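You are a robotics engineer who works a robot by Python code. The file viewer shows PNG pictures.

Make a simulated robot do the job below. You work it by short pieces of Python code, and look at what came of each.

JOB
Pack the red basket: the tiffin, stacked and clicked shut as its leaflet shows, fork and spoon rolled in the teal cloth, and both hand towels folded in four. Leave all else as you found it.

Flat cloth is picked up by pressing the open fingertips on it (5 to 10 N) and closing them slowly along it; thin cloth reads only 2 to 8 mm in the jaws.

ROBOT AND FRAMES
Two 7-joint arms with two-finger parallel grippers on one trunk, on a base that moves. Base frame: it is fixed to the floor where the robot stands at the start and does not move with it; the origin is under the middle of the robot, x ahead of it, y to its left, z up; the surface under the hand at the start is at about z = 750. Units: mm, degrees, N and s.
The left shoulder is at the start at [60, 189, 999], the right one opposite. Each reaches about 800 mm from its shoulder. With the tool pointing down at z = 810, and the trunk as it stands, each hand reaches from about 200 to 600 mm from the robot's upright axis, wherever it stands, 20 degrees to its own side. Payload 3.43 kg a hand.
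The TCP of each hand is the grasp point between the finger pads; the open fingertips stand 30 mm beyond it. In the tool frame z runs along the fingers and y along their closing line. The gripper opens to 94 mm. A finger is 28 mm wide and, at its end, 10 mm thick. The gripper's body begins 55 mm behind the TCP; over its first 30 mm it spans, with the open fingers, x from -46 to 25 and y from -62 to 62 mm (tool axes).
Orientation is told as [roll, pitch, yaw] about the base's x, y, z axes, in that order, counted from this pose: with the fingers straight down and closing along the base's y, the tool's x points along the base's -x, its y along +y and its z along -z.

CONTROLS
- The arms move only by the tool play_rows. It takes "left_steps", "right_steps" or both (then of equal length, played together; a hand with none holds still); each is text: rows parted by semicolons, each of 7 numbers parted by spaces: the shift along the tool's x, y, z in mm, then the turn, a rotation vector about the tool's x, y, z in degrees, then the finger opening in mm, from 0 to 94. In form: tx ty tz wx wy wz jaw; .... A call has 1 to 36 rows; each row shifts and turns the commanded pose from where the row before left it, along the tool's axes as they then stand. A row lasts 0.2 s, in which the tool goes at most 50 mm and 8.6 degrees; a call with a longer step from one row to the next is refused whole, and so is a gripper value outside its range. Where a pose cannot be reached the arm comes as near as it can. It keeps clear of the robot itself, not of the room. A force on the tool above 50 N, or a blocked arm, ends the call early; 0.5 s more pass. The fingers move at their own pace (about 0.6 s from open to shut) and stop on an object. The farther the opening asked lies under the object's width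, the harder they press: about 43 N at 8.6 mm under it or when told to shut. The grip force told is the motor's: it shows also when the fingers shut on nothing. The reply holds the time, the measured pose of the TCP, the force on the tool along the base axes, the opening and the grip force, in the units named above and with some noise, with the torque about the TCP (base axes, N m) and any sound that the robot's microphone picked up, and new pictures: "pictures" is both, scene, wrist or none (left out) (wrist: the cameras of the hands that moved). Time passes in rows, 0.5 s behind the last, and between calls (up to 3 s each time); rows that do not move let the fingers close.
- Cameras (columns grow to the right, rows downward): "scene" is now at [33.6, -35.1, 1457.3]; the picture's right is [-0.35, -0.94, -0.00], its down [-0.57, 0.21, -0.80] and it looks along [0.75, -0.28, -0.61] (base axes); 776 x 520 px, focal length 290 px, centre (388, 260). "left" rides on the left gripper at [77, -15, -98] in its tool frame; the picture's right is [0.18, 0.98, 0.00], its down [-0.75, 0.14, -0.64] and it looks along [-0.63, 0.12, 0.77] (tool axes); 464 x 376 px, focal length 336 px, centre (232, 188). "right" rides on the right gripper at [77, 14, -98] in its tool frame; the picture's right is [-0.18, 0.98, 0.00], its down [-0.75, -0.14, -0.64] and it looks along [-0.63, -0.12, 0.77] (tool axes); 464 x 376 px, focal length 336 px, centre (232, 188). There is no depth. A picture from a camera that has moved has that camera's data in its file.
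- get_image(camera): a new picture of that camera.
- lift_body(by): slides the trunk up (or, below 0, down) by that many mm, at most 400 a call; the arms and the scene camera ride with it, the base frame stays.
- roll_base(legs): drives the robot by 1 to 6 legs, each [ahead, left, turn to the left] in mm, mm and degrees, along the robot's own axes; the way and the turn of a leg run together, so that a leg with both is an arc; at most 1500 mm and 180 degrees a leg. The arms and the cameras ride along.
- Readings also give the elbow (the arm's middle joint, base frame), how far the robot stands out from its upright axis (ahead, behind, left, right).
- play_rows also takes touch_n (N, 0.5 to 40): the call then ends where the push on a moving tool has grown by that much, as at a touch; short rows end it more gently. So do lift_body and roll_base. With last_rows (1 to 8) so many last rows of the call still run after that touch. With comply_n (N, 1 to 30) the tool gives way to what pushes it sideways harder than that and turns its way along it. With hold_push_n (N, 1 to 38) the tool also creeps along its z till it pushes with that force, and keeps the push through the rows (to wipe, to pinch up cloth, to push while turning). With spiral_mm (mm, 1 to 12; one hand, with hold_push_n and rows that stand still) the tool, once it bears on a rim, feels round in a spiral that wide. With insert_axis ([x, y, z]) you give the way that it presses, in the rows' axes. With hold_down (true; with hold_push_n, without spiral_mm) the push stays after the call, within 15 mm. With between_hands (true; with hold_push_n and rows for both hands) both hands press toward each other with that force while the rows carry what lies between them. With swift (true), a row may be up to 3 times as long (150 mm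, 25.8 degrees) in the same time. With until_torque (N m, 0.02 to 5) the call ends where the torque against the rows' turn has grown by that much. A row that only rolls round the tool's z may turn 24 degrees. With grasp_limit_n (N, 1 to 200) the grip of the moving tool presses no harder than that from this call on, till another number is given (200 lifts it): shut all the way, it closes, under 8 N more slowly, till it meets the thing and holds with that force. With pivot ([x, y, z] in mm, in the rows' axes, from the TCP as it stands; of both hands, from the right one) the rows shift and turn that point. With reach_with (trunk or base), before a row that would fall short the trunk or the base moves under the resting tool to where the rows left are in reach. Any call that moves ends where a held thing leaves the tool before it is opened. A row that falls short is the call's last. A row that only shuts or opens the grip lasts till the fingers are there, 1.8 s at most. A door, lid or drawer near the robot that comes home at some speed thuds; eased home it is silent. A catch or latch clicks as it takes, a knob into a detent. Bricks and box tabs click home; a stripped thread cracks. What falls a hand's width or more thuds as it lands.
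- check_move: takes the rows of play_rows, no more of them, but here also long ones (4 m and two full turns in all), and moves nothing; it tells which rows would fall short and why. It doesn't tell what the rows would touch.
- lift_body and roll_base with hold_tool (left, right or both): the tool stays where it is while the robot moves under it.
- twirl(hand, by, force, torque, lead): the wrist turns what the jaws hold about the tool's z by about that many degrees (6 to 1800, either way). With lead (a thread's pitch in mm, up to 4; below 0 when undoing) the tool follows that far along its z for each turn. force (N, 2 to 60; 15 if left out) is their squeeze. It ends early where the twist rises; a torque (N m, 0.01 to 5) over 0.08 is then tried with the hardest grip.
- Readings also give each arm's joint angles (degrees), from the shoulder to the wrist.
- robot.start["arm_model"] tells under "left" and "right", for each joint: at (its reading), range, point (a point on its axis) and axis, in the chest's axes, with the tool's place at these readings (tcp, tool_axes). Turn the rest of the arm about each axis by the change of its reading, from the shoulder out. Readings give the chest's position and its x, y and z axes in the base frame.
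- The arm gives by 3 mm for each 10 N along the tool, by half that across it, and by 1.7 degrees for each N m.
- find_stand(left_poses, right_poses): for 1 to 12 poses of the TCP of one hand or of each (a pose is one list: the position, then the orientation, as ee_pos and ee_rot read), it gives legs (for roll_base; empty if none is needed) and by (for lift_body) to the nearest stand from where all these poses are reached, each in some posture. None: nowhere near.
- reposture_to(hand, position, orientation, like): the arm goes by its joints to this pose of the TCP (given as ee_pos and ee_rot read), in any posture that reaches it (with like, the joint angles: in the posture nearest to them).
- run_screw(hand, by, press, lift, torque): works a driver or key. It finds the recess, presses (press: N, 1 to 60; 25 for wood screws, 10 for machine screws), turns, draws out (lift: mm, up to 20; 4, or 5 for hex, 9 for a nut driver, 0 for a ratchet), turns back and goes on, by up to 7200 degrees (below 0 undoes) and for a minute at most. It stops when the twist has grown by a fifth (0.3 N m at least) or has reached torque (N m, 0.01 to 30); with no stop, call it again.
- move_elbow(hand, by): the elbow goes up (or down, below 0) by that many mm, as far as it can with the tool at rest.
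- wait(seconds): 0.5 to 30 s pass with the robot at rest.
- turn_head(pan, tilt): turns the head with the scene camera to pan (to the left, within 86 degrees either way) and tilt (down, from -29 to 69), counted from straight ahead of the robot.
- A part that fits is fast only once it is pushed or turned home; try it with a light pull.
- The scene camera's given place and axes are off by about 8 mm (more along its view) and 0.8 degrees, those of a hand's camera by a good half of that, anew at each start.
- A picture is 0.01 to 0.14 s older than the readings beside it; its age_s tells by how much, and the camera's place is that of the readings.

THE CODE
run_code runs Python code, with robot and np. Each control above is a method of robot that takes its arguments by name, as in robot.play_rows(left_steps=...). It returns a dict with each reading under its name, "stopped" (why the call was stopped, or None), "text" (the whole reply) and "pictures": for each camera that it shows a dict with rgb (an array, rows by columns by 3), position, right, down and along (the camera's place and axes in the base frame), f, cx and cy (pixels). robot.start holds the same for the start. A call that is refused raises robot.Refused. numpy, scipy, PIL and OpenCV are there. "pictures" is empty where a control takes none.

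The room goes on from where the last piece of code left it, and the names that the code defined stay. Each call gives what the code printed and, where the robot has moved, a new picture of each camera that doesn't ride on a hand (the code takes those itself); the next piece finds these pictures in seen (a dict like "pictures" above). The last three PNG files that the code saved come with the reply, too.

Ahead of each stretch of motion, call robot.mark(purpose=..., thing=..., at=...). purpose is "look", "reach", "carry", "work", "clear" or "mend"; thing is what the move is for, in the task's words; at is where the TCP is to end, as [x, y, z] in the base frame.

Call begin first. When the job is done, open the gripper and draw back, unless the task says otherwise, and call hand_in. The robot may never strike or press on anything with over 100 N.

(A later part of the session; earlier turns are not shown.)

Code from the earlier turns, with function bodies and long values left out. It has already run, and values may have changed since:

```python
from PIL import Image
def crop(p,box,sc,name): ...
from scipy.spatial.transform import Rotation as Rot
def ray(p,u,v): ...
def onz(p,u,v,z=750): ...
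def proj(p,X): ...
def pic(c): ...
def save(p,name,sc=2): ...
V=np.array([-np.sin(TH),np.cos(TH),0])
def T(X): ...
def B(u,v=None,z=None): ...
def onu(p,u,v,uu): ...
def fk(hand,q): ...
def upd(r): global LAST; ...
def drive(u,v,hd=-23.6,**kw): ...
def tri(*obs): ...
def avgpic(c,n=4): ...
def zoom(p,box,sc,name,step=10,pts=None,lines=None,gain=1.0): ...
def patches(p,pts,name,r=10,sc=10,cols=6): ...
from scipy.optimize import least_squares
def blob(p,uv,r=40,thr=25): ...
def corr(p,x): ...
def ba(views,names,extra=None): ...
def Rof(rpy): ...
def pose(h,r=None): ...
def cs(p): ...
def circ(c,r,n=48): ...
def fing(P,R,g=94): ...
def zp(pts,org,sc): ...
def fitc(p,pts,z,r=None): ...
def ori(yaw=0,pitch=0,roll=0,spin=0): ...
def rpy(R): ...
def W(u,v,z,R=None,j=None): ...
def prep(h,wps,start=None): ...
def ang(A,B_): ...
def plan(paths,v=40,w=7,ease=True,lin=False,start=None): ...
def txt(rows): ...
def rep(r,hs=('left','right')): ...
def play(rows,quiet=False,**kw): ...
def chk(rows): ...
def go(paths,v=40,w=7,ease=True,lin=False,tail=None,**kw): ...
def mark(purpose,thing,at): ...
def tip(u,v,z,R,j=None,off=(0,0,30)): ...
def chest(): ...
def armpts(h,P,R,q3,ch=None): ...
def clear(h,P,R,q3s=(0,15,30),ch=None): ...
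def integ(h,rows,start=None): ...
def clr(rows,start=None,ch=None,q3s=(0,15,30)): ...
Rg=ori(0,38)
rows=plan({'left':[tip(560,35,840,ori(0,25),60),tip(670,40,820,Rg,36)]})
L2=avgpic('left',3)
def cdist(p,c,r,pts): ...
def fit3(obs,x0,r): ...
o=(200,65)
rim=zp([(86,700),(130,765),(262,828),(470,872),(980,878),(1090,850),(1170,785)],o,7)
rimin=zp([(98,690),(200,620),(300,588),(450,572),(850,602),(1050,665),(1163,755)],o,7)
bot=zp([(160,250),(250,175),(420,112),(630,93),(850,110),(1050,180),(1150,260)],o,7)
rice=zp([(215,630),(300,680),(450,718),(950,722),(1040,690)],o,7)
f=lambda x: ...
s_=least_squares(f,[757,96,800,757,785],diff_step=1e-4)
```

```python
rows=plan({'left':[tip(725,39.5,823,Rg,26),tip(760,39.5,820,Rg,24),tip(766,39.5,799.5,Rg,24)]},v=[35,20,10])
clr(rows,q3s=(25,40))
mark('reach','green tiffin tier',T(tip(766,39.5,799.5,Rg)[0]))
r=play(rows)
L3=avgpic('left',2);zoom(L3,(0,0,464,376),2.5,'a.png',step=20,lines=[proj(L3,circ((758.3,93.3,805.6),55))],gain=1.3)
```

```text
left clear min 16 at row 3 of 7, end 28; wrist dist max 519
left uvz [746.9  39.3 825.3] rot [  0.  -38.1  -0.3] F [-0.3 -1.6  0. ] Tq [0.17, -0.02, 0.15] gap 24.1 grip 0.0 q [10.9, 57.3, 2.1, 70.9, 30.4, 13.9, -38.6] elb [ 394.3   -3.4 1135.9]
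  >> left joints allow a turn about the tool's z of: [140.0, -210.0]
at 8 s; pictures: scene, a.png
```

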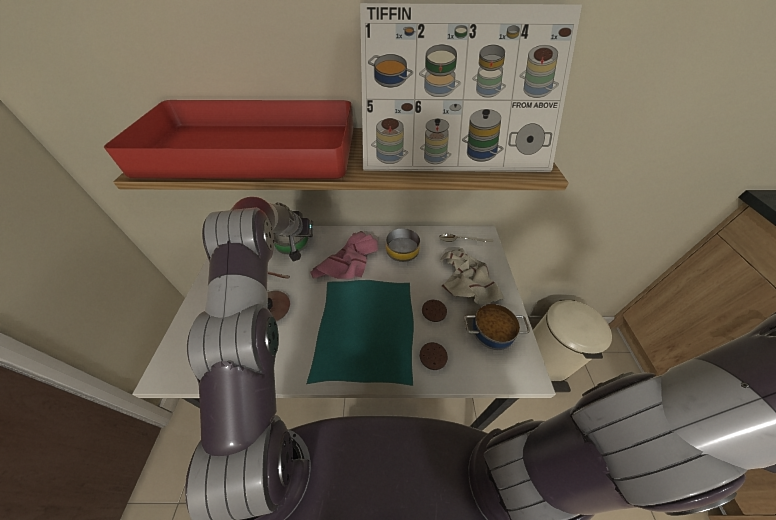

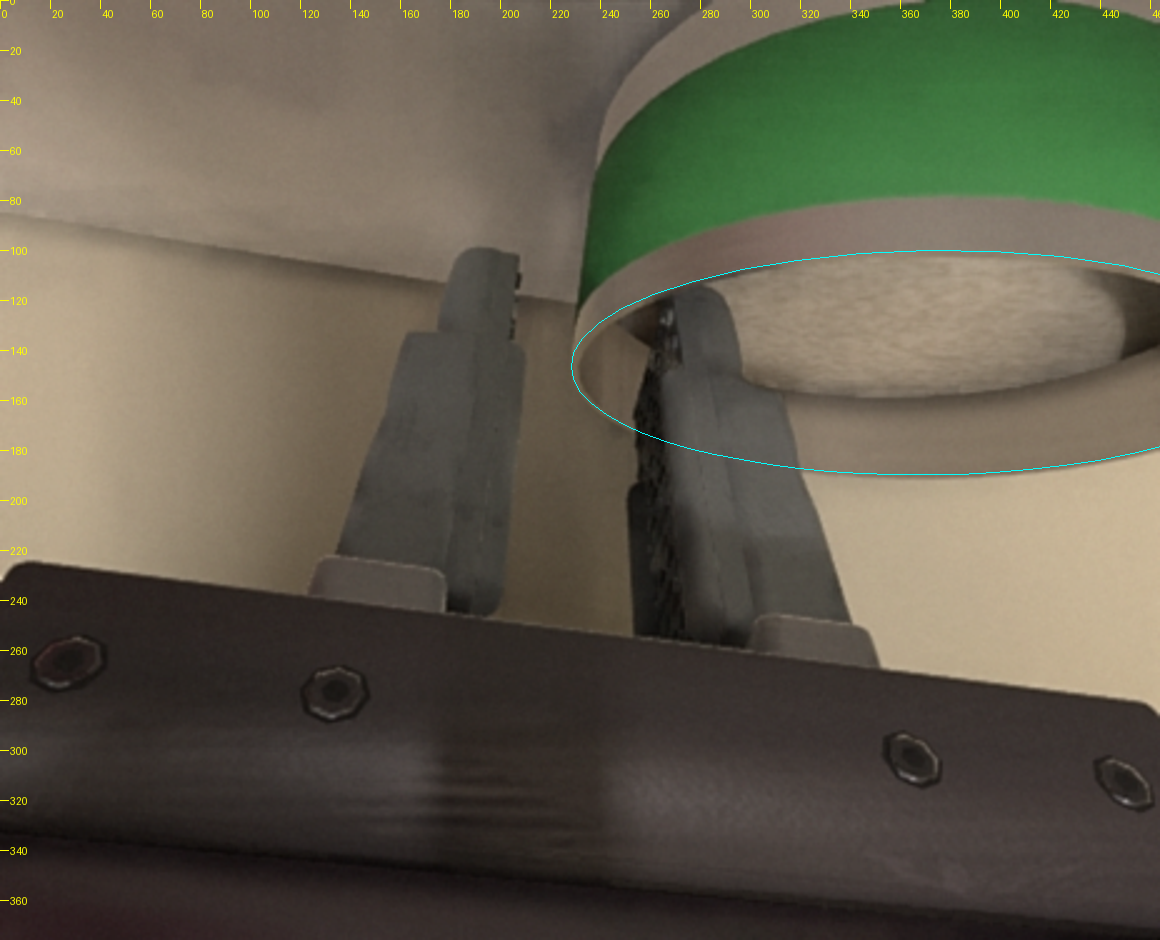

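```python
def still(h,j,n=1): return {h:[[0]*6+[j]]*n}
def rel(h,du=0,dv=0,dz=0,R=None,j=None):
    P,_=pose(h);return (P+B(du,dv,dz),R,j)
r=go({'left':[rel('left',0,0,-1.5,j=12)]},tail=[0,0])
mark('carry','green tiffin tier',(740,39,845))
r=go({'left':[rel('left',-3,0,18)]},v=9,tail=[0,0])
L4=avgpic('left',2);zoom(L4,(0,0,464,376),2.5,'a.png',step=20,lines=[proj(L4,circ((755.3,93.3,823.6),55))],gain=1.3)
```

```text
left uvz [746.9  39.7 824.4] rot [ -0.2 -38.2  -0.2] F [-0.3 -2.1  2.6] Tq [0.03, -0.03, 0.13] gap 4.0 grip 43.0 q [11.0, 57.4, 2.2, 70.6, 31.0, 14.0, -39.1] elb [ 395.    -2.2 1134.9]
  >> left_mean force: [-1.06, -1.79, 2.64]
  >> right_mean force: [0.14, 0.08, 0.11]
  >> left joints allow a turn about the tool's z of: [140.0, -210.0]
left uvz [743.5  39.8 841.5] rot [ -0.2 -38.   -0.2] F [ 0.1 -1.9 -2.2] Tq [0.07, 0.05, 0.17] gap 4.0 grip 42.7 q [11.1, 55.2, 1.6, 72.4, 28.6, 15.1, -36.7] elb [ 389.2   -3.6 1148. ]
  >> left_mean force: [-0.76, -1.77, -2.17]
  >> right_mean force: [0.05, 0.19, 0.04]
  >> left joints allow a turn about the tool's z of: [140.0, -210.0]
at 10 s; pictures: scene, a.png
```

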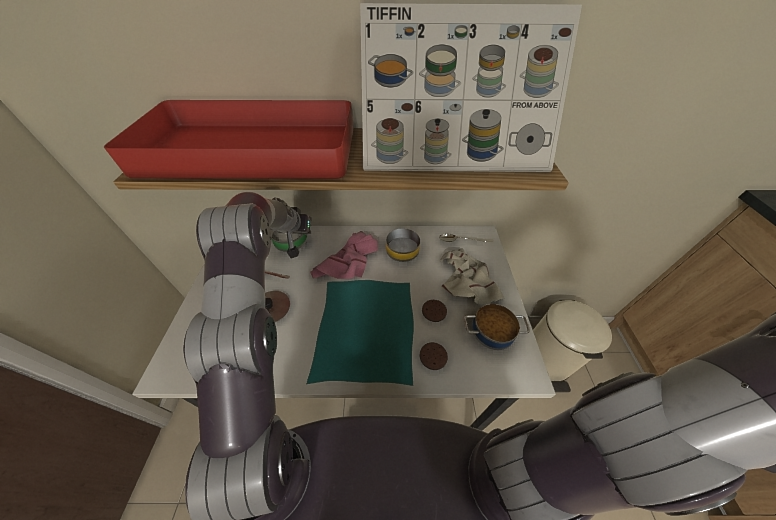

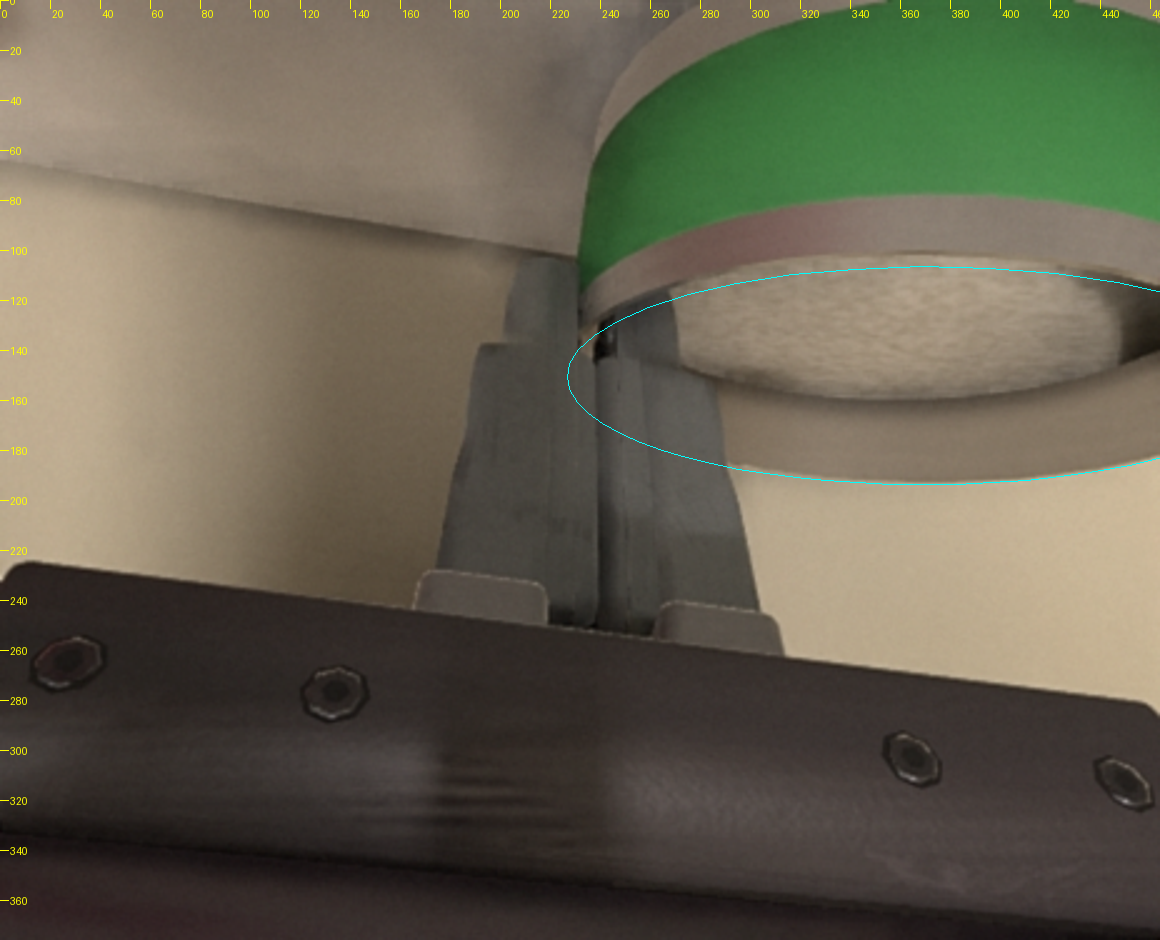

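```python
def circn(c,n,r,N=360):
    n=np.array(n,float)/np.linalg.norm(n);a=np.cross(n,V);a/=np.linalg.norm(a);b_=np.cross(n,a);t=np.linspace(0,2*np.pi,N+1)
    return np.array(c)+r*(np.cos(t)[:,None]*a+np.sin(t)[:,None]*b_)
def cd2(p,C3,pts):
    C=proj(p,C3);out=[]
    for q in np.array(pts):
        i=np.linalg.norm(C[:-1]-q,axis=1).argmin();t=C[i+1]-C[i-1 if i else -2];t/=np.linalg.norm(t);d=q-C[i];out.append(d[0]*t[1]-d[1]*t[0])
    return np.array(out)
zoom(L4,(220,0,464,205),5,'b.png',step=10,gain=1.5)
P,R=pose('left');cG=R.T@(B(755.3,93.3,821.6)-P);RG=R.copy();print(cG)
def carry(u,v,z,yaw,c,R0,j=None):
    R=Rot.from_euler('z',yaw,degrees=True).as_matrix()@R0;return (B(u,v,z)-R@c,R,j)
rows=plan({'left':[carry(650,90,826,0,cG,RG),carry(560,-30,865,-15,cG,RG),carry(460,-280,880,-45,cG,RG),carry(390,-445,885,-52,cG,RG)]},v=[30,35,40,35])
clr(rows,q3s=(0,15,30));chk(rows)
```

```text
[ 3.1 53.7 22.7]
left clear min 21 at row 0 of 21, end 276; wrist dist max 499
21 rows: every row is in reach
at 10 s; pictures: scene, b.png
```

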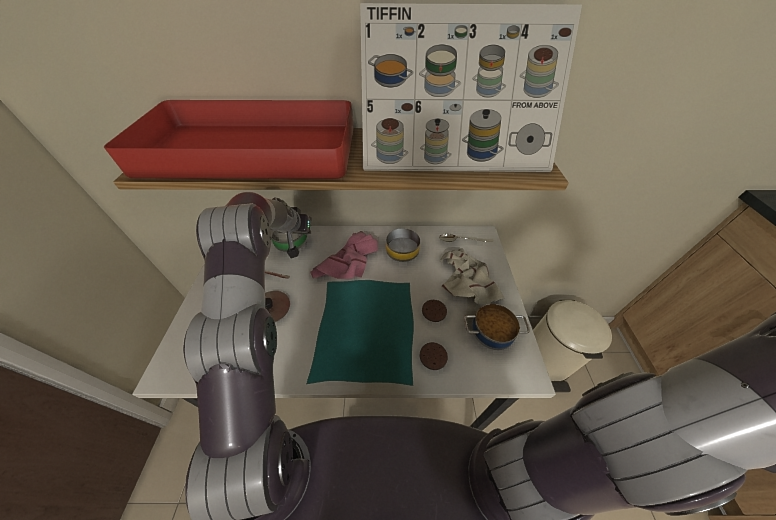

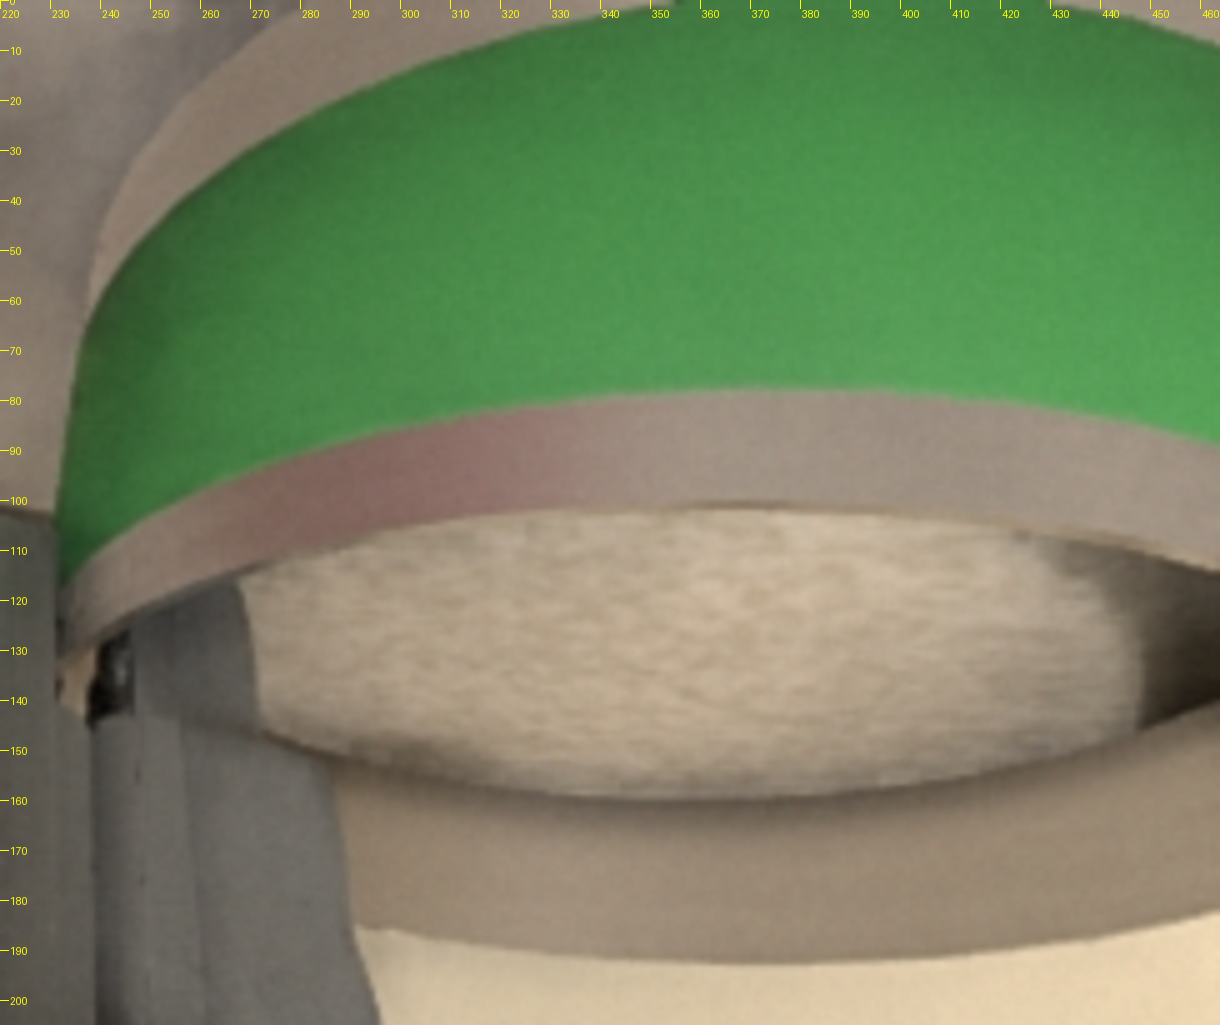

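```python
rows=plan({'left':[carry(650,90,826,0,cG,RG),carry(565,-30,862,-15,cG,RG),carry(515,-230,878,-40,cG,RG),carry(485,-400,878,-52,cG,RG)]},v=[30,35,40,35])
mark('carry','green tiffin tier',T(carry(444,-518,845,-52,cG,RG)[0]))
r=play(rows)
L5=avgpic('left',3);zoom(L5,(0,0,464,376),2.5,'a.png',step=20,lines=[proj(L5,circ((444,-518,800),55))],gain=1.3)
```

```text
left uvz [ 436.1 -425.4  895.3] rot [  0.3 -37.7 -52.3] F [ 0.2 -0.9 -2.4] Tq [0.02, 0.14, 0.04] gap 4.0 grip 42.7 q [-47.3, 13.9, 27.9, 100.3, 84.3, 2.8, -88.3] elb [ 227.1 -182.3 1250. ]
  >> left joints allow a turn about the tool's z of: [150.0, -320.0]
at 15 s; pictures: scene, a.png
```

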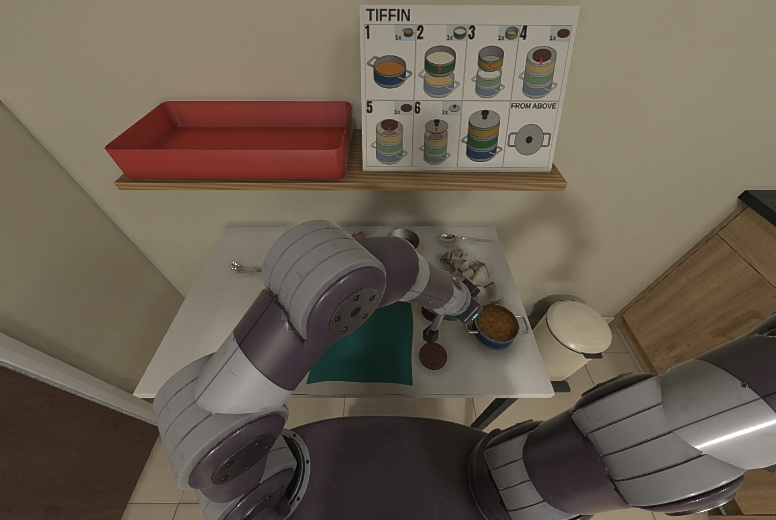

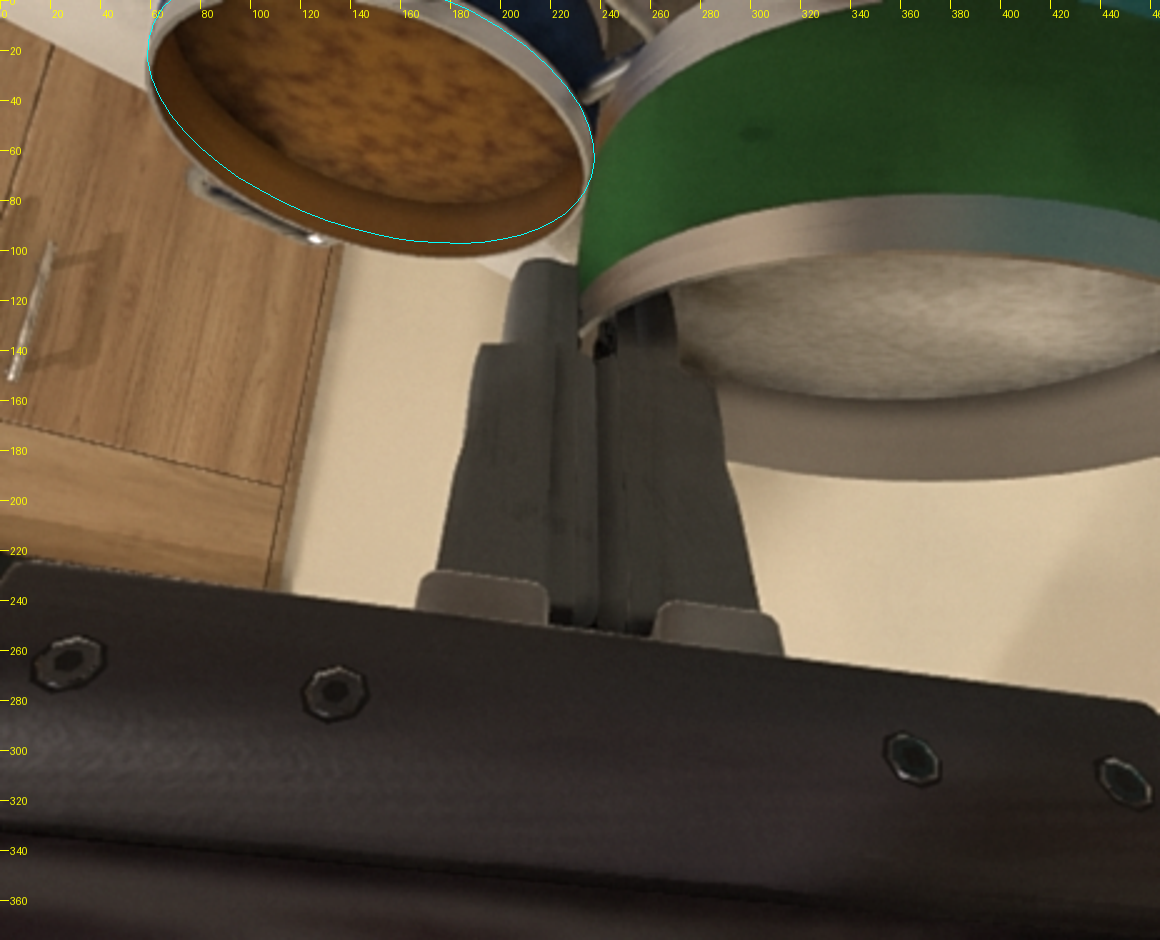

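```python
o=(220,0)
grim=zp([(360,927),(480,945),(620,958),(780,964),(950,958),(1100,938),(1215,911)],o,5)
grimin=zp([(100,640),(240,577),(380,533),(550,510),(740,507),(900,514),(1050,532),(1210,572)],o,5)
gband=zp([(65,585),(150,517),(300,452),(450,414),(600,395),(800,386),(1000,402),(1210,443)],o,5)
gbot=zp([(88,320),(150,232),(250,148),(400,73),(560,20),(1130,17),(1210,43)],o,5)
def f(x):
    n=B(x[3]/57.3,x[4]/57.3,1);n/=np.linalg.norm(n);c=B(*x[:3])
    return np.r_[cd2(L4,circn(c,n,55),grim),cd2(L4,circn(c,n,53.5),grimin),cd2(L4,circn(c-n*x[5],n,55),gband),cd2(L4,circn(c-n*x[6],n,55),gbot),x[3]/3,x[4]/3]
s_=least_squares(f,[755,93,821,0.1,0.1,6,33],diff_step=1e-4,x_scale=1);print(s_.x,s_.fun)
zoom(L5,(50,0,250,115),6,'a.png',gain=1.4)
```

```text
[754.7  92.4 822.3  -0.4  -1.1   6.7  34. ] [-0.4  0.2  0.4  0.1 -0.3 -0.2  0.2 -0.2  0.8 -0.8 -0.8  0.1  0.1  0.1  0.8  0.   0.5  0.2 -0.2 -0.  -0.3  0.2 -0.1 -0.7  0.4  0.3  0.5 -0.2 -0.4 -0.1 -0.1
 -0.4]
at 15 s; pictures: a.png
```

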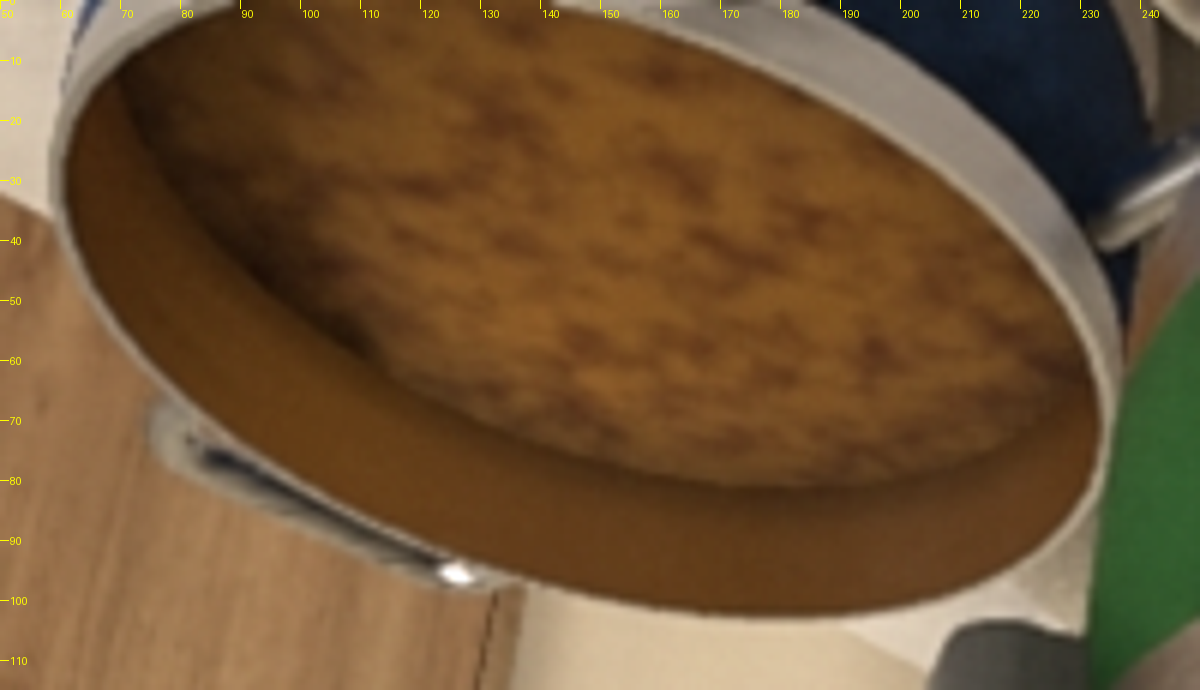

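```python
P4=B(743.5,39.8,841.5);cG=RG.T@(B(754.7,92.4,822.3)-P4)
bin_=zp([(232,4),(130,50),(80,120),(66,185),(85,270),(160,372),(280,465),(430,545),(600,595),(780,617),(950,596),(1060,520),(1102,430),(1070,320),(980,215),(850,115),(700,40),(570,3)],(50,0),6)
print(fit3([(L5,bin_)],[444,-518,803],53.5),fit3([(L5,bin_)],[444,-518,803],53))
bl,_=fit3([(L5,bin_)],[444,-518,803],53.5)
```

```text
(array([ 444.7, -519.6,  804.4]), 0.59) (array([ 443.8, -517.9,  805.5]), 0.59)
at 15 s; pictures: none, as the robot has not moved
```

```python
BL=np.array([444.5,-519.3,804.7])
r=go({'left':[carry(452,-500,876,-52,cG,RG),carry(BL[0],BL[1],866,-52,cG,RG)]},v=[30,15])
def objc(h,c): P,R=pose(h);return T(P+R@c)
print(objc('left',cG))
r=go({'left':[carry(BL[0],BL[1],842,-52,cG,RG)]},v=3,ease=False,touch_n=5)
print(objc('left',cG))
L6=avgpic('left',2);zoom(L6,(0,0,464,376),2,'a.png',step=20,gain=1.3)
```

```text
left uvz [ 396.5 -542.4  885.3] rot [ -0.3 -38.3 -52.3] F [ 0.3 -1.8 -2.4] Tq [0.11, 0.14, 0.08] gap 4.0 grip 42.5 q [-61.5, 44.8, -11.6, 105.1, 124.2, -6.4, -117.2] elb [ 220.9 -258.1 1226.1]
  >> left joints allow a turn about the tool's z of: [50.0, -300.0]
[ 445.  -519.1  866.1]
left uvz [ 396.8 -543.6  869.3] rot [ -0.5 -38.3 -52.2] F [-0.4 -1.7 -1.2] Tq [0.01, 0.12, 0.07] gap 4.0 grip 43.4 q [-61.5, 45.2, -8.3, 103.5, 106.6, -5.4, -99.4] elb [ 224.4 -264.1 1216.9]
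  >> left joints allow a turn about the tool's z of: [70.0, -330.0]
  >> stopped in row 9 (left hand): the force on the tool changed by as much as was asked; the commanded pose now lies on the row's line, as far along as the tool got
STOPPED stopped in row 9 (left hand): the force on the tool changed by as much as was asked; the commanded pose now lies on the row's line, as far along as the tool got
[ 445.2 -520.3  849.9]
at 19 s; pictures: scene, a.png
```

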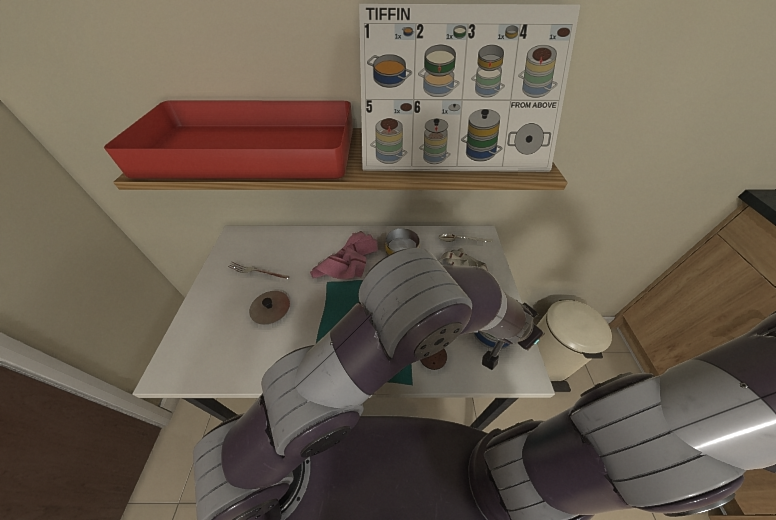

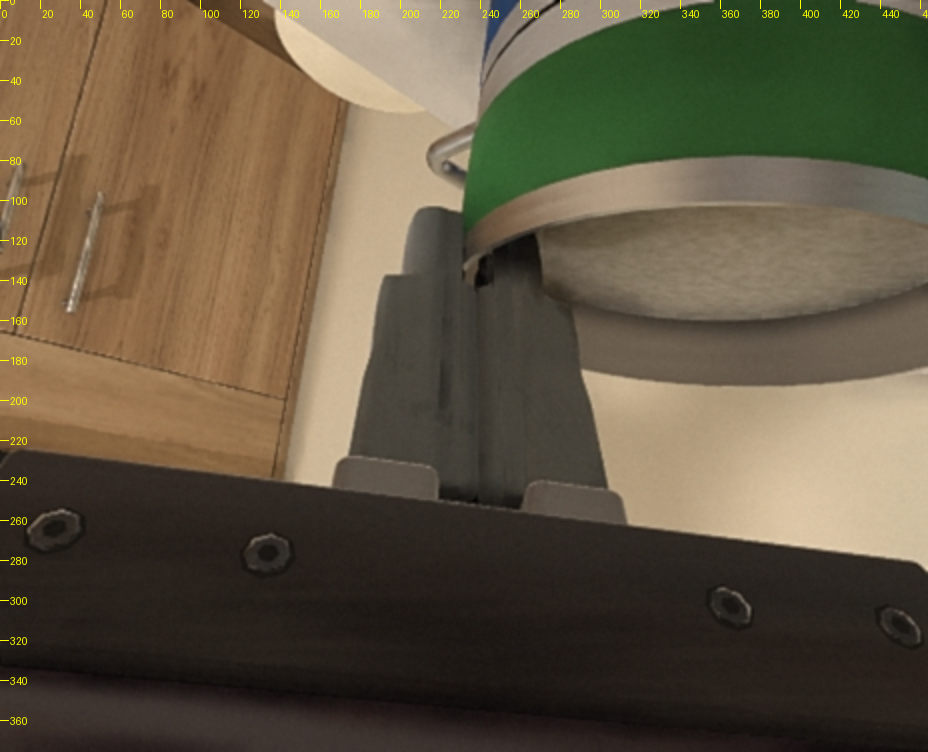

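```python
mark('work','green tiffin tier',T(pose('left')[0])-[0,0,3])
r=go({'left':[rel('left',0,0,-6)]},v=1.5,ease=False,touch_n=30,tail=[0,0])
print(objc('left',cG))
L7=avgpic('left',2)
a=zoom(L6,(200,0,320,90),5,None,gain=1.3);b_=zoom(L7,(200,0,320,90),5,None,gain=1.3)
def hcat(ims,name):
    out=Image.new('RGB',(sum(i.width+4 for i in ims),max(i.height for i in ims)));x=0
    for i in ims: out.paste(i,(x,0));x+=i.width+4
    out.save(name)
hcat([a,b_],'a.png')
```

```text
left uvz [ 396.  -543.6  867.9] rot [ -0.2 -38.2 -52.3] F [ 0.3 -1.4  8.2] Tq [0.05, -0.07, 0.06] gap 4.0 grip 43.0 q [-61.6, 45.3, -8.0, 103.1, 105.8, -5.7, -98.5] elb [ 224.4 -266.4 1216.1]
  >> left_mean force: [-0.38, -1.41, 8.03]
  >> right_mean force: [-0.09, -0.07, 0.11]
  >> left joints allow a turn about the tool's z of: [80.0, -330.0]
[ 444.4 -520.2  848.7]
at 21 s; pictures: scene, a.png
```

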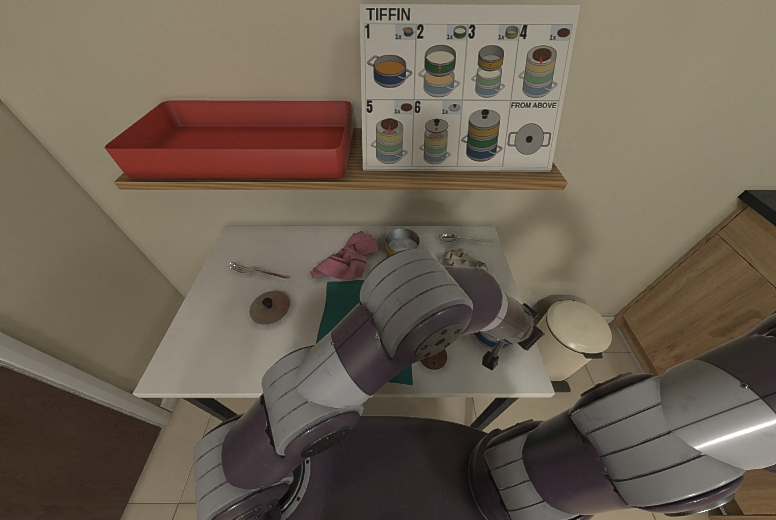

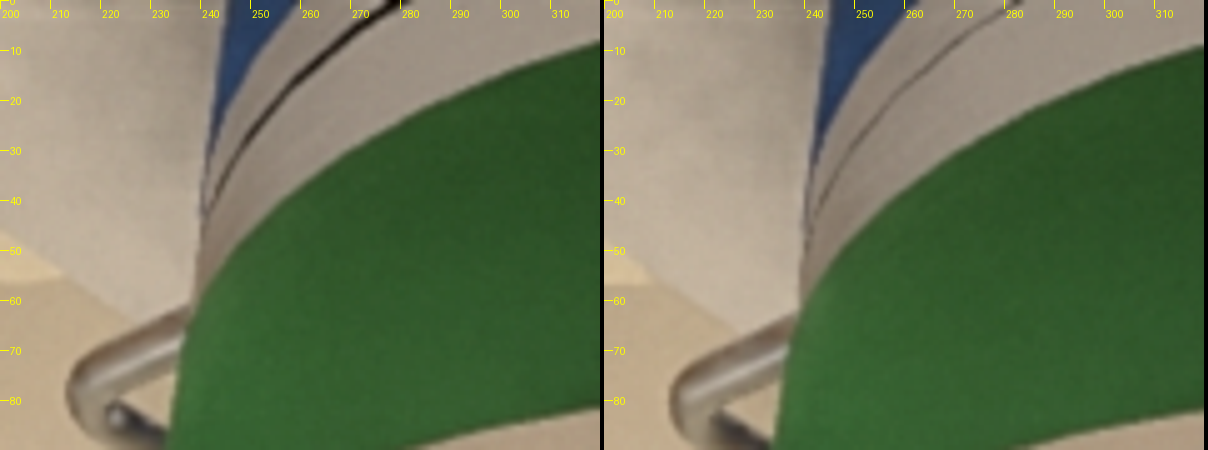

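```python
r=go({'left':[rel('left',0,0,-8)]},v=1.6,ease=False,touch_n=24,tail=[0,0])
print(objc('left',cG))
L8=avgpic('left',2)
hcat([zoom(L7,(200,0,320,90),5,None,gain=1.3),zoom(L8,(200,0,320,90),5,None,gain=1.3)],'a.png')
```

```text
left uvz [ 395.3 -543.4  867.8] rot [ -0.1 -38.8 -52.4] F [-0.  -1.  25.3] Tq [0.09, -0.06, 0.07] gap 4.0 grip 43.2 q [-61.7, 43.7, -4.6, 101.6, 97.9, -5.7, -90.6] elb [ 224.5 -266.6 1214.9]
  >> left_mean force: [-0.42, -0.83, 25.51]
  >> right_mean force: [0.03, -0.1, 0.21]
  >> left joints allow a turn about the tool's z of: [90.0, -330.0]
[ 443.9 -520.1  848.8]
at 22 s; pictures: scene, a.png
```

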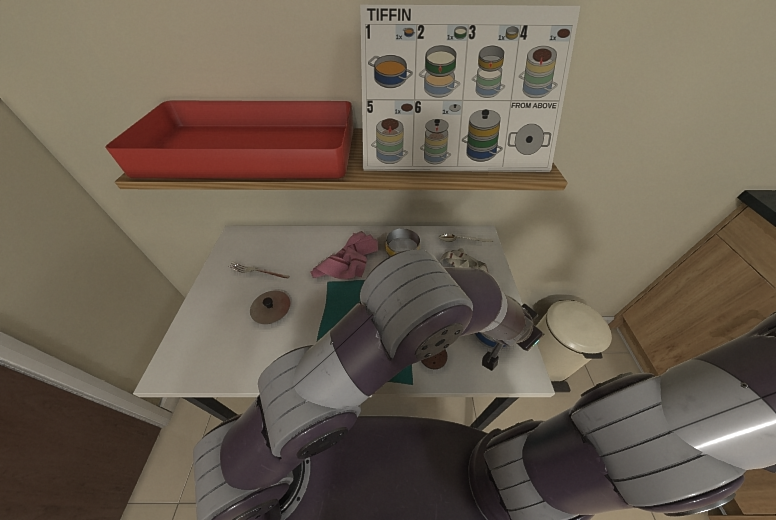

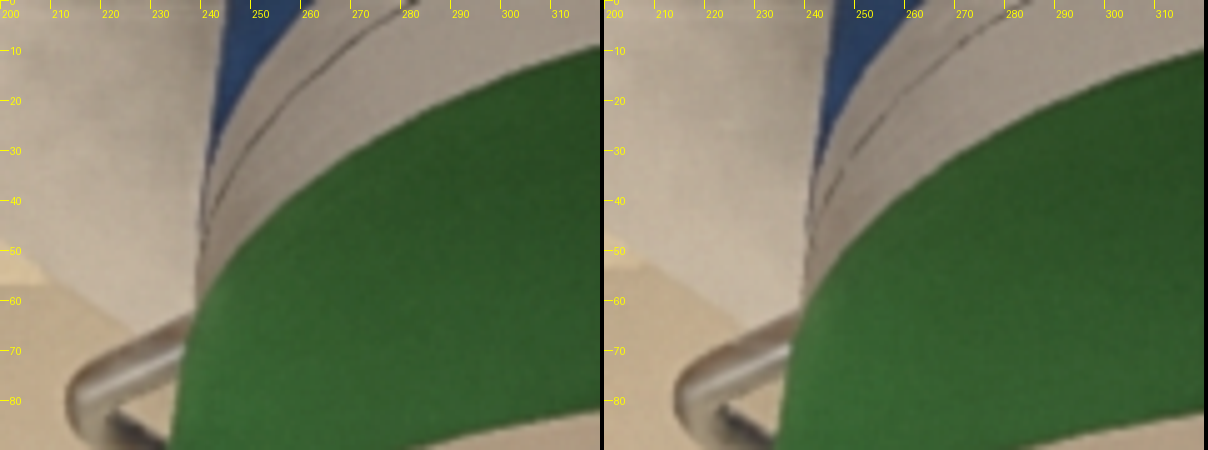

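```python
r=go({'left':[rel('left',0,0,-6)]},v=1.5,ease=False,touch_n=16,tail=[0,0])
print(r['text'])
print(objc('left',cG))
```

```text
left uvz [ 394.6 -543.6  867.7] rot [ -0.2 -39.2 -52.3] F [ 0.3 -2.4 39.1] Tq [0.14, 0.02, 0.06] gap 4.0 grip 43.0 q [-61.7, 42.3, -1.4, 100.0, 93.1, -5.6, -85.8] elb [ 224.6 -266.6 1214.1]
  >> left_mean force: [-0.77, -2.17, 39.17]
  >> right_mean force: [0.04, -0.1, 0.2]
  >> left joints allow a turn about the tool's z of: [100.0, -330.0]
time: 23.6
left_ee_pos: [144.0, -656.1, 867.7]
left_ee_rot: [-0.2, -39.2, -75.9]
left_ft_force: [-0.7, -2.3, 39.1]
left_mean force: [-0.77, -2.17, 39.17]
left_ft_torque: [0.14, -0.04, 0.06]
left_finger_gap: 4.0
left_gripper_force: 43.0
left_joint angles: [-61.7, 42.3, -1.4, 100.0, 93.1, -5.6, -85.8]
left_elbow: [99.1, -334.2, 1214.1]
right_ee_pos: [-103.4, -799.2, 867.7]
right_ee_rot: [0.2, -0.3, -23.2]
right_ft_force: [0.0, 0.0, 0.2]
right_mean force: [0.04, -0.1, 0.2]
right_ft_torque: [-0.01, 0.0, 0.0]
right_finger_gap: 94.1
right_gripper_force: 0.0
right_joint angles: [71.4, 18.1, 14.6, 109.5, 0.4, 37.9, -72.0]
right_elbow: [-86.0, -608.0, 1265.0]
left joints allow a turn about the tool's z of: [100.0, -330.0]
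trunk travel left (down, up): [-571.0, 419.0]
robot x, y, heading: [-53.2, -246.5, -23.5]
stands out: [370.0, 260.0, 280.0, 590.0]
chest position: [-53.1, -246.5, 999.0]
chest axes: [[0.9166, -0.3997, 0.0019], [0.3997, 0.9166, 0.0002], [-0.0019, 0.0005, 1.0]]
head pan, tilt: [-0.1, 48.0]
[ 443.3 -520.4  848.7]
at 24 s; pictures: scene
```

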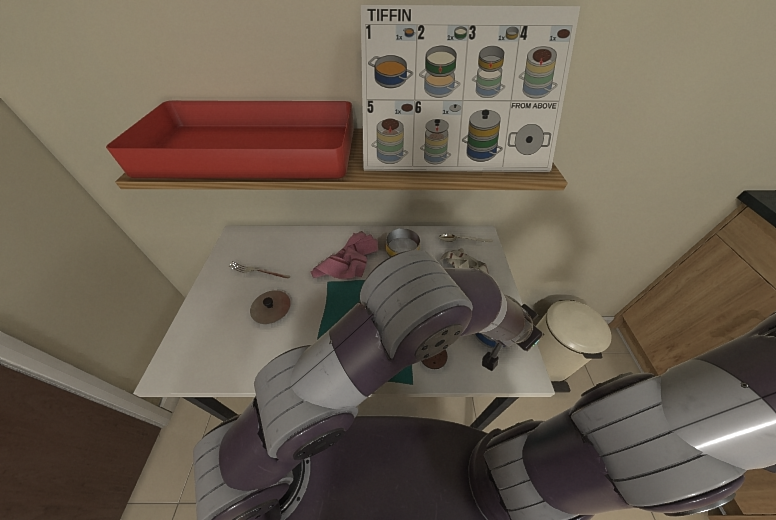

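```python
r=go({'left':[rel('left',0,0,18),rel('left',0,0,25)]},v=[6,2.5],ease=False,tail=[0,0,0])
print(objc('left',cG))
L9=avgpic('left',2)
hcat([zoom(L8,(200,0,320,90),5,None,gain=1.3),zoom(L9,(200,0,320,90),5,None,gain=1.3)],'a.png')
```

```text
left uvz [ 396.9 -543.2  873.5] rot [ -0.4 -37.8 -52.2] F [ 0.1 -1.2 -2.4] Tq [0.06, 0.13, 0.05] gap 4.0 grip 42.6 q [-61.5, 46.0, -10.8, 104.3, 119.0, -6.0, -111.9] elb [ 223.2 -263.7 1218.9]
  >> left_mean force: [-0.35, -1.14, -2.34]
  >> right_mean force: [-0.08, -0.03, 0.21]
  >> left joints allow a turn about the tool's z of: [60.0, -330.0]
[ 445.2 -519.8  854.1]
at 25 s; pictures: scene, a.png
```

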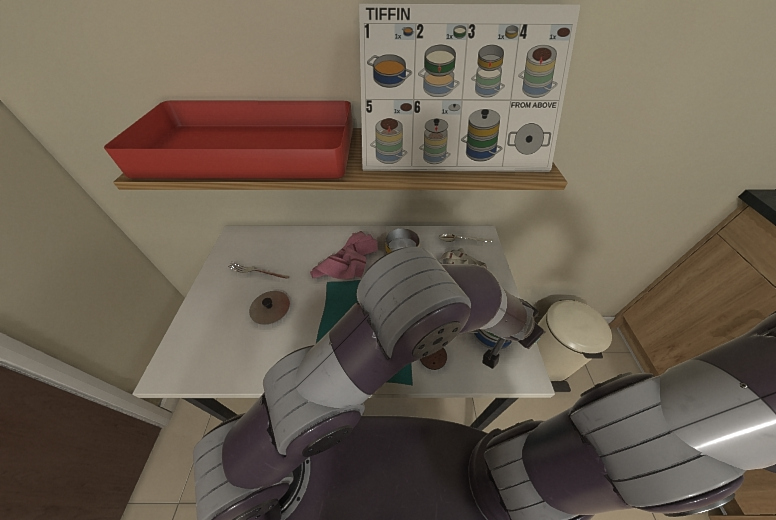

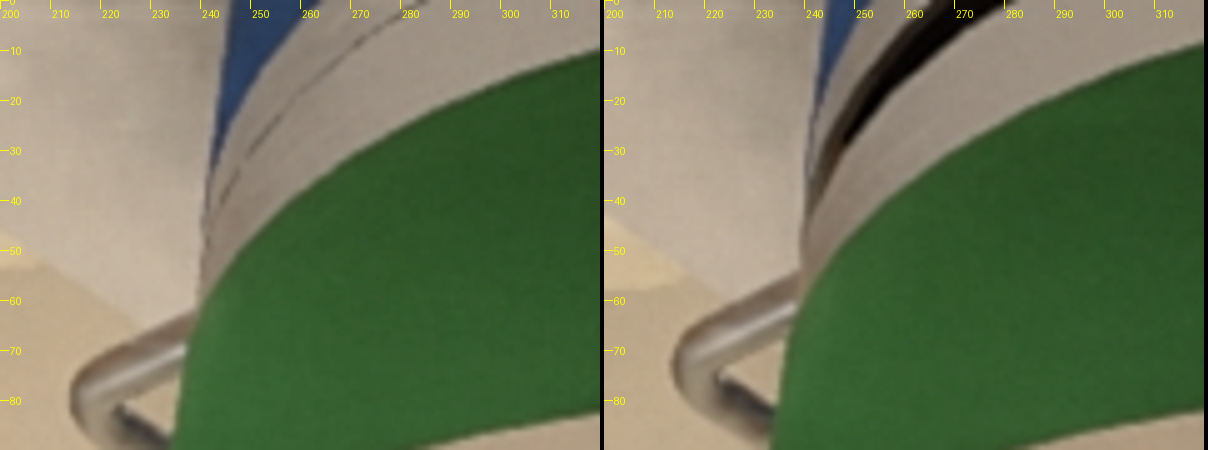

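```python
fw=B(np.cos(np.radians(-52)),np.sin(np.radians(-52)),0)
Rl=Rot.from_rotvec(-1.0*fw,degrees=True).as_matrix()@Rot.from_euler('z',-52,degrees=True).as_matrix()@RG
mark('work','green tiffin tier',(396,-543,868))
r=go({'left':[(B(444.5,-519.6,862)-Rl@cG,Rl,None),(B(444.5,-519.6,853)-Rl@cG,Rl,None)]},v=5,ease=False,quiet=True)
r=go({'left':[rel('left',0,0,-9)]},v=2.2,ease=False,touch_n=4)
print(objc('left',cG))
```

```text
left uvz [ 396.3 -544.2  869.3] rot [ -1.2 -38.1 -51.2] F [ 0.6 -1.2 -0.9] Tq [0.09, 0.14, 0.06] gap 4.0 grip 42.2 q [-61.5, 45.4, -8.7, 103.4, 109.9, -5.5, -101.8] elb [ 223.9 -265.5 1217.2]
  >> left joints allow a turn about the tool's z of: [70.0, -320.0]
  >> stopped in row 5 (left hand): the force on the tool changed by as much as was asked; the commanded pose now lies on the row's line, as far along as the tool got
STOPPED stopped in row 5 (left hand): the force on the tool changed by as much as was asked; the commanded pose now lies on the row's line, as far along as the tool got
[ 444.3 -520.5  849.4]
at 28 s; pictures: scene
```

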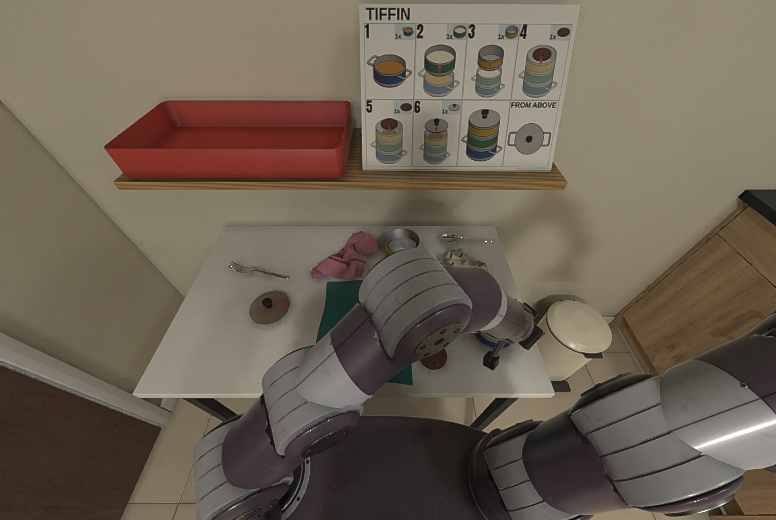

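```python
mark('clear','green tiffin tier',(470,94,890))
r=play(still('left',24,2),quiet=True)
Pr=T(pose('right')[0])
rows=plan({'left':[rel('left',0,0,45),W(410,-400,935,ori(-45,20),35),W(440,-150,925,ori(-15,5),45),W(470,94,890,ori(0,0),50)],
 'right':[rel('right',0,0,10),W(Pr[0]+30,Pr[1]+20,905),W(340,-640,935,ori(0,0)),W(425,-519,930,ori(0,0))]},v=[25,45,48,45])
clr(rows);chk(rows)
```

```text
left clear min 97 at row 19 of 20, end 97; wrist dist max 447
right clear min 142 at row 19 of 20, end 142; wrist dist max 368
20 rows: left hand would fall short: row 5, 6, 7, 8, 9, 10, 11, 12, 13, 14, 15, 16, 17, 18, 19, 20 (row 5: joint 5 at its end (1 is at the shoulder); short by 36.0 mm and 4.0 degrees; another posture of the arm reaches the last pose; with reach_with the robot looks for a place from which the rows are in reach)
at 29 s; pictures: scene
```

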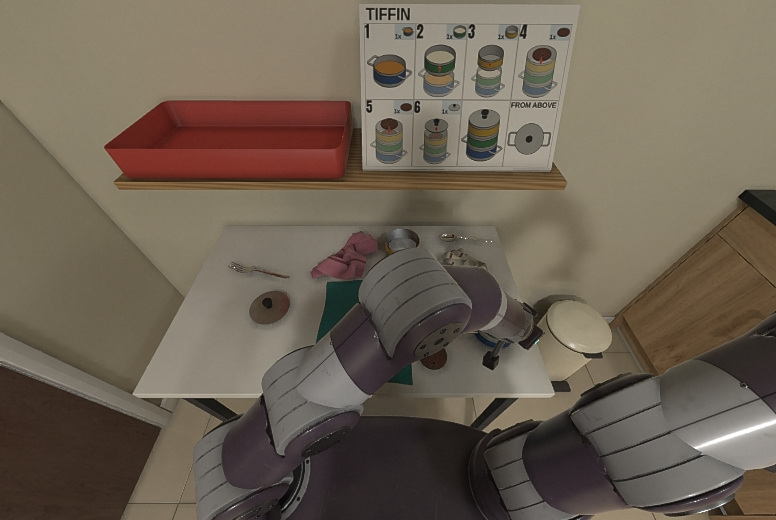

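```python
rows=plan({'left':[rel('left',0,0,40),W(420,-420,915,ori(-58,38),35),W(440,-150,915,ori(-30,15),45),W(470,94,890,ori(0,0),50)],
 'right':[rel('right',0,0,10),W(Pr[0]+20,Pr[1]+10,900),W(330,-650,935,ori(0,0)),W(425,-519,930,ori(0,0))]},v=[25,45,48,45])
r=chk(rows)
if 'every row' in r['text']:
    r=play(rows)
    R1=avgpic('right',3);zoom(R1,(0,0,464,376),2.5,'a.png',step=20,lines=[proj(R1,circ((444.5,-519.6,849),55))],gain=1.2)
```

```text
20 rows: left hand would fall short: row 5, 6, 8, 9, 10, 11, 12, 13, 14, 15, 16, 17, 18, 19, 20 (row 5: joint 5 at its end (1 is at the shoulder); short by 43.0 mm and 2.0 degrees; another posture of the arm reaches the last pose; with reach_with the robot looks for a place from which the rows are in reach)
at 29 s; pictures: scene
```

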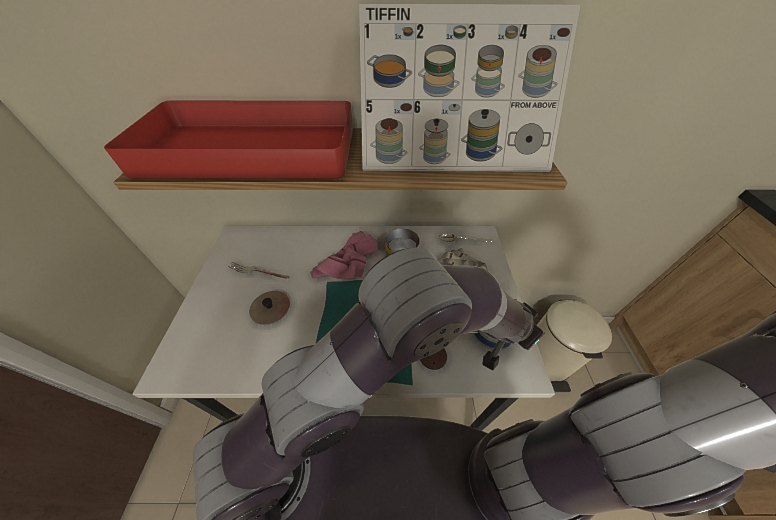

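```python
best=None
for p1,y1,y2,p2 in [(44,-54,-35,25),(48,-56,-35,30),(44,-60,-40,30),(50,-52,-30,30),(52,-56,-40,35)]:
    rows=plan({'left':[rel('left',0,0,36,ori(-53,(38+p1)/2)),W(430,-420,915,ori(y1,p1),35),W(450,-170,910,ori(y2,p2),45),W(470,94,890,ori(0,0),50)],
     'right':[rel('right',0,0,10),W(Pr[0]+20,Pr[1]+10,900),W(330,-650,935,ori(0,0)),W(425,-519,930,ori(0,0))]},v=[25,45,48,45])
    r=chk(rows)
    if 'every row' in r['text'] and best is None: best=rows
```

```text
20 rows: every row is in reach
21 rows: every row is in reach
21 rows: every row is in reach
20 rows: every row is in reach
22 rows: every row is in reach
at 29 s; pictures: scene
```

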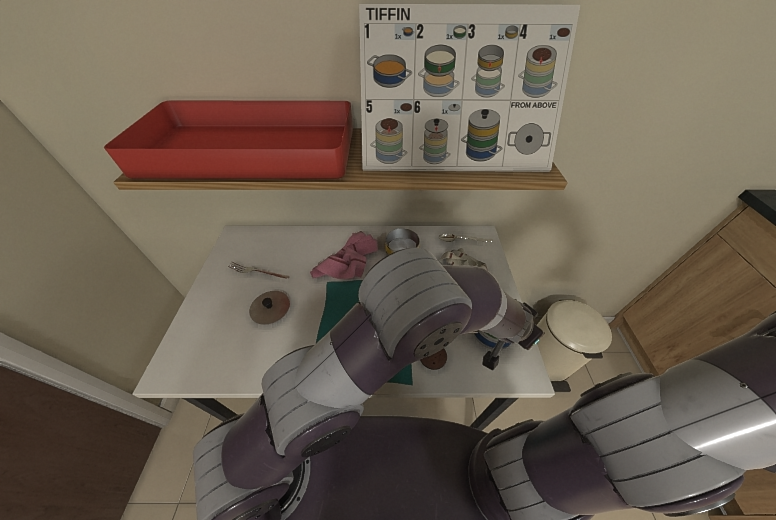

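```python
r=play(best)
R1=avgpic('right',3);zoom(R1,(0,0,464,376),2.5,'a.png',step=20,lines=[proj(R1,circ((444.5,-519.6,849),55))],gain=1.2)
```

```text
left uvz [471.9  95.6 887.4] rot [-0.3  0.1  0. ] F [0.1 0.2 0. ] Tq [-0.04, 0.02, 0.01] gap 50.2 grip 0.1 q [23.2, 19.1, 17.2, 98.1, 0.4, 45.7, -23.4] elb [ 271.4   10.7 1257.9]
right uvz [ 424.8 -518.6  931.7] rot [ 0.1  0.3 -0.1] F [-0.   0.1  0.4] Tq [-0.02, 0.0, 0.0] gap 94.1 grip 0.1 q [15.1, 5.8, 13.8, 113.3, 0.1, 47.3, -15.0] elb [ 210.5 -461.3 1295.9]
  >> left joints allow a turn about the tool's z of: [150.0, -190.0]
  >> right joints allow a turn about the tool's z of: [180.0, -150.0]
at 34 s; pictures: scene, a.png
```

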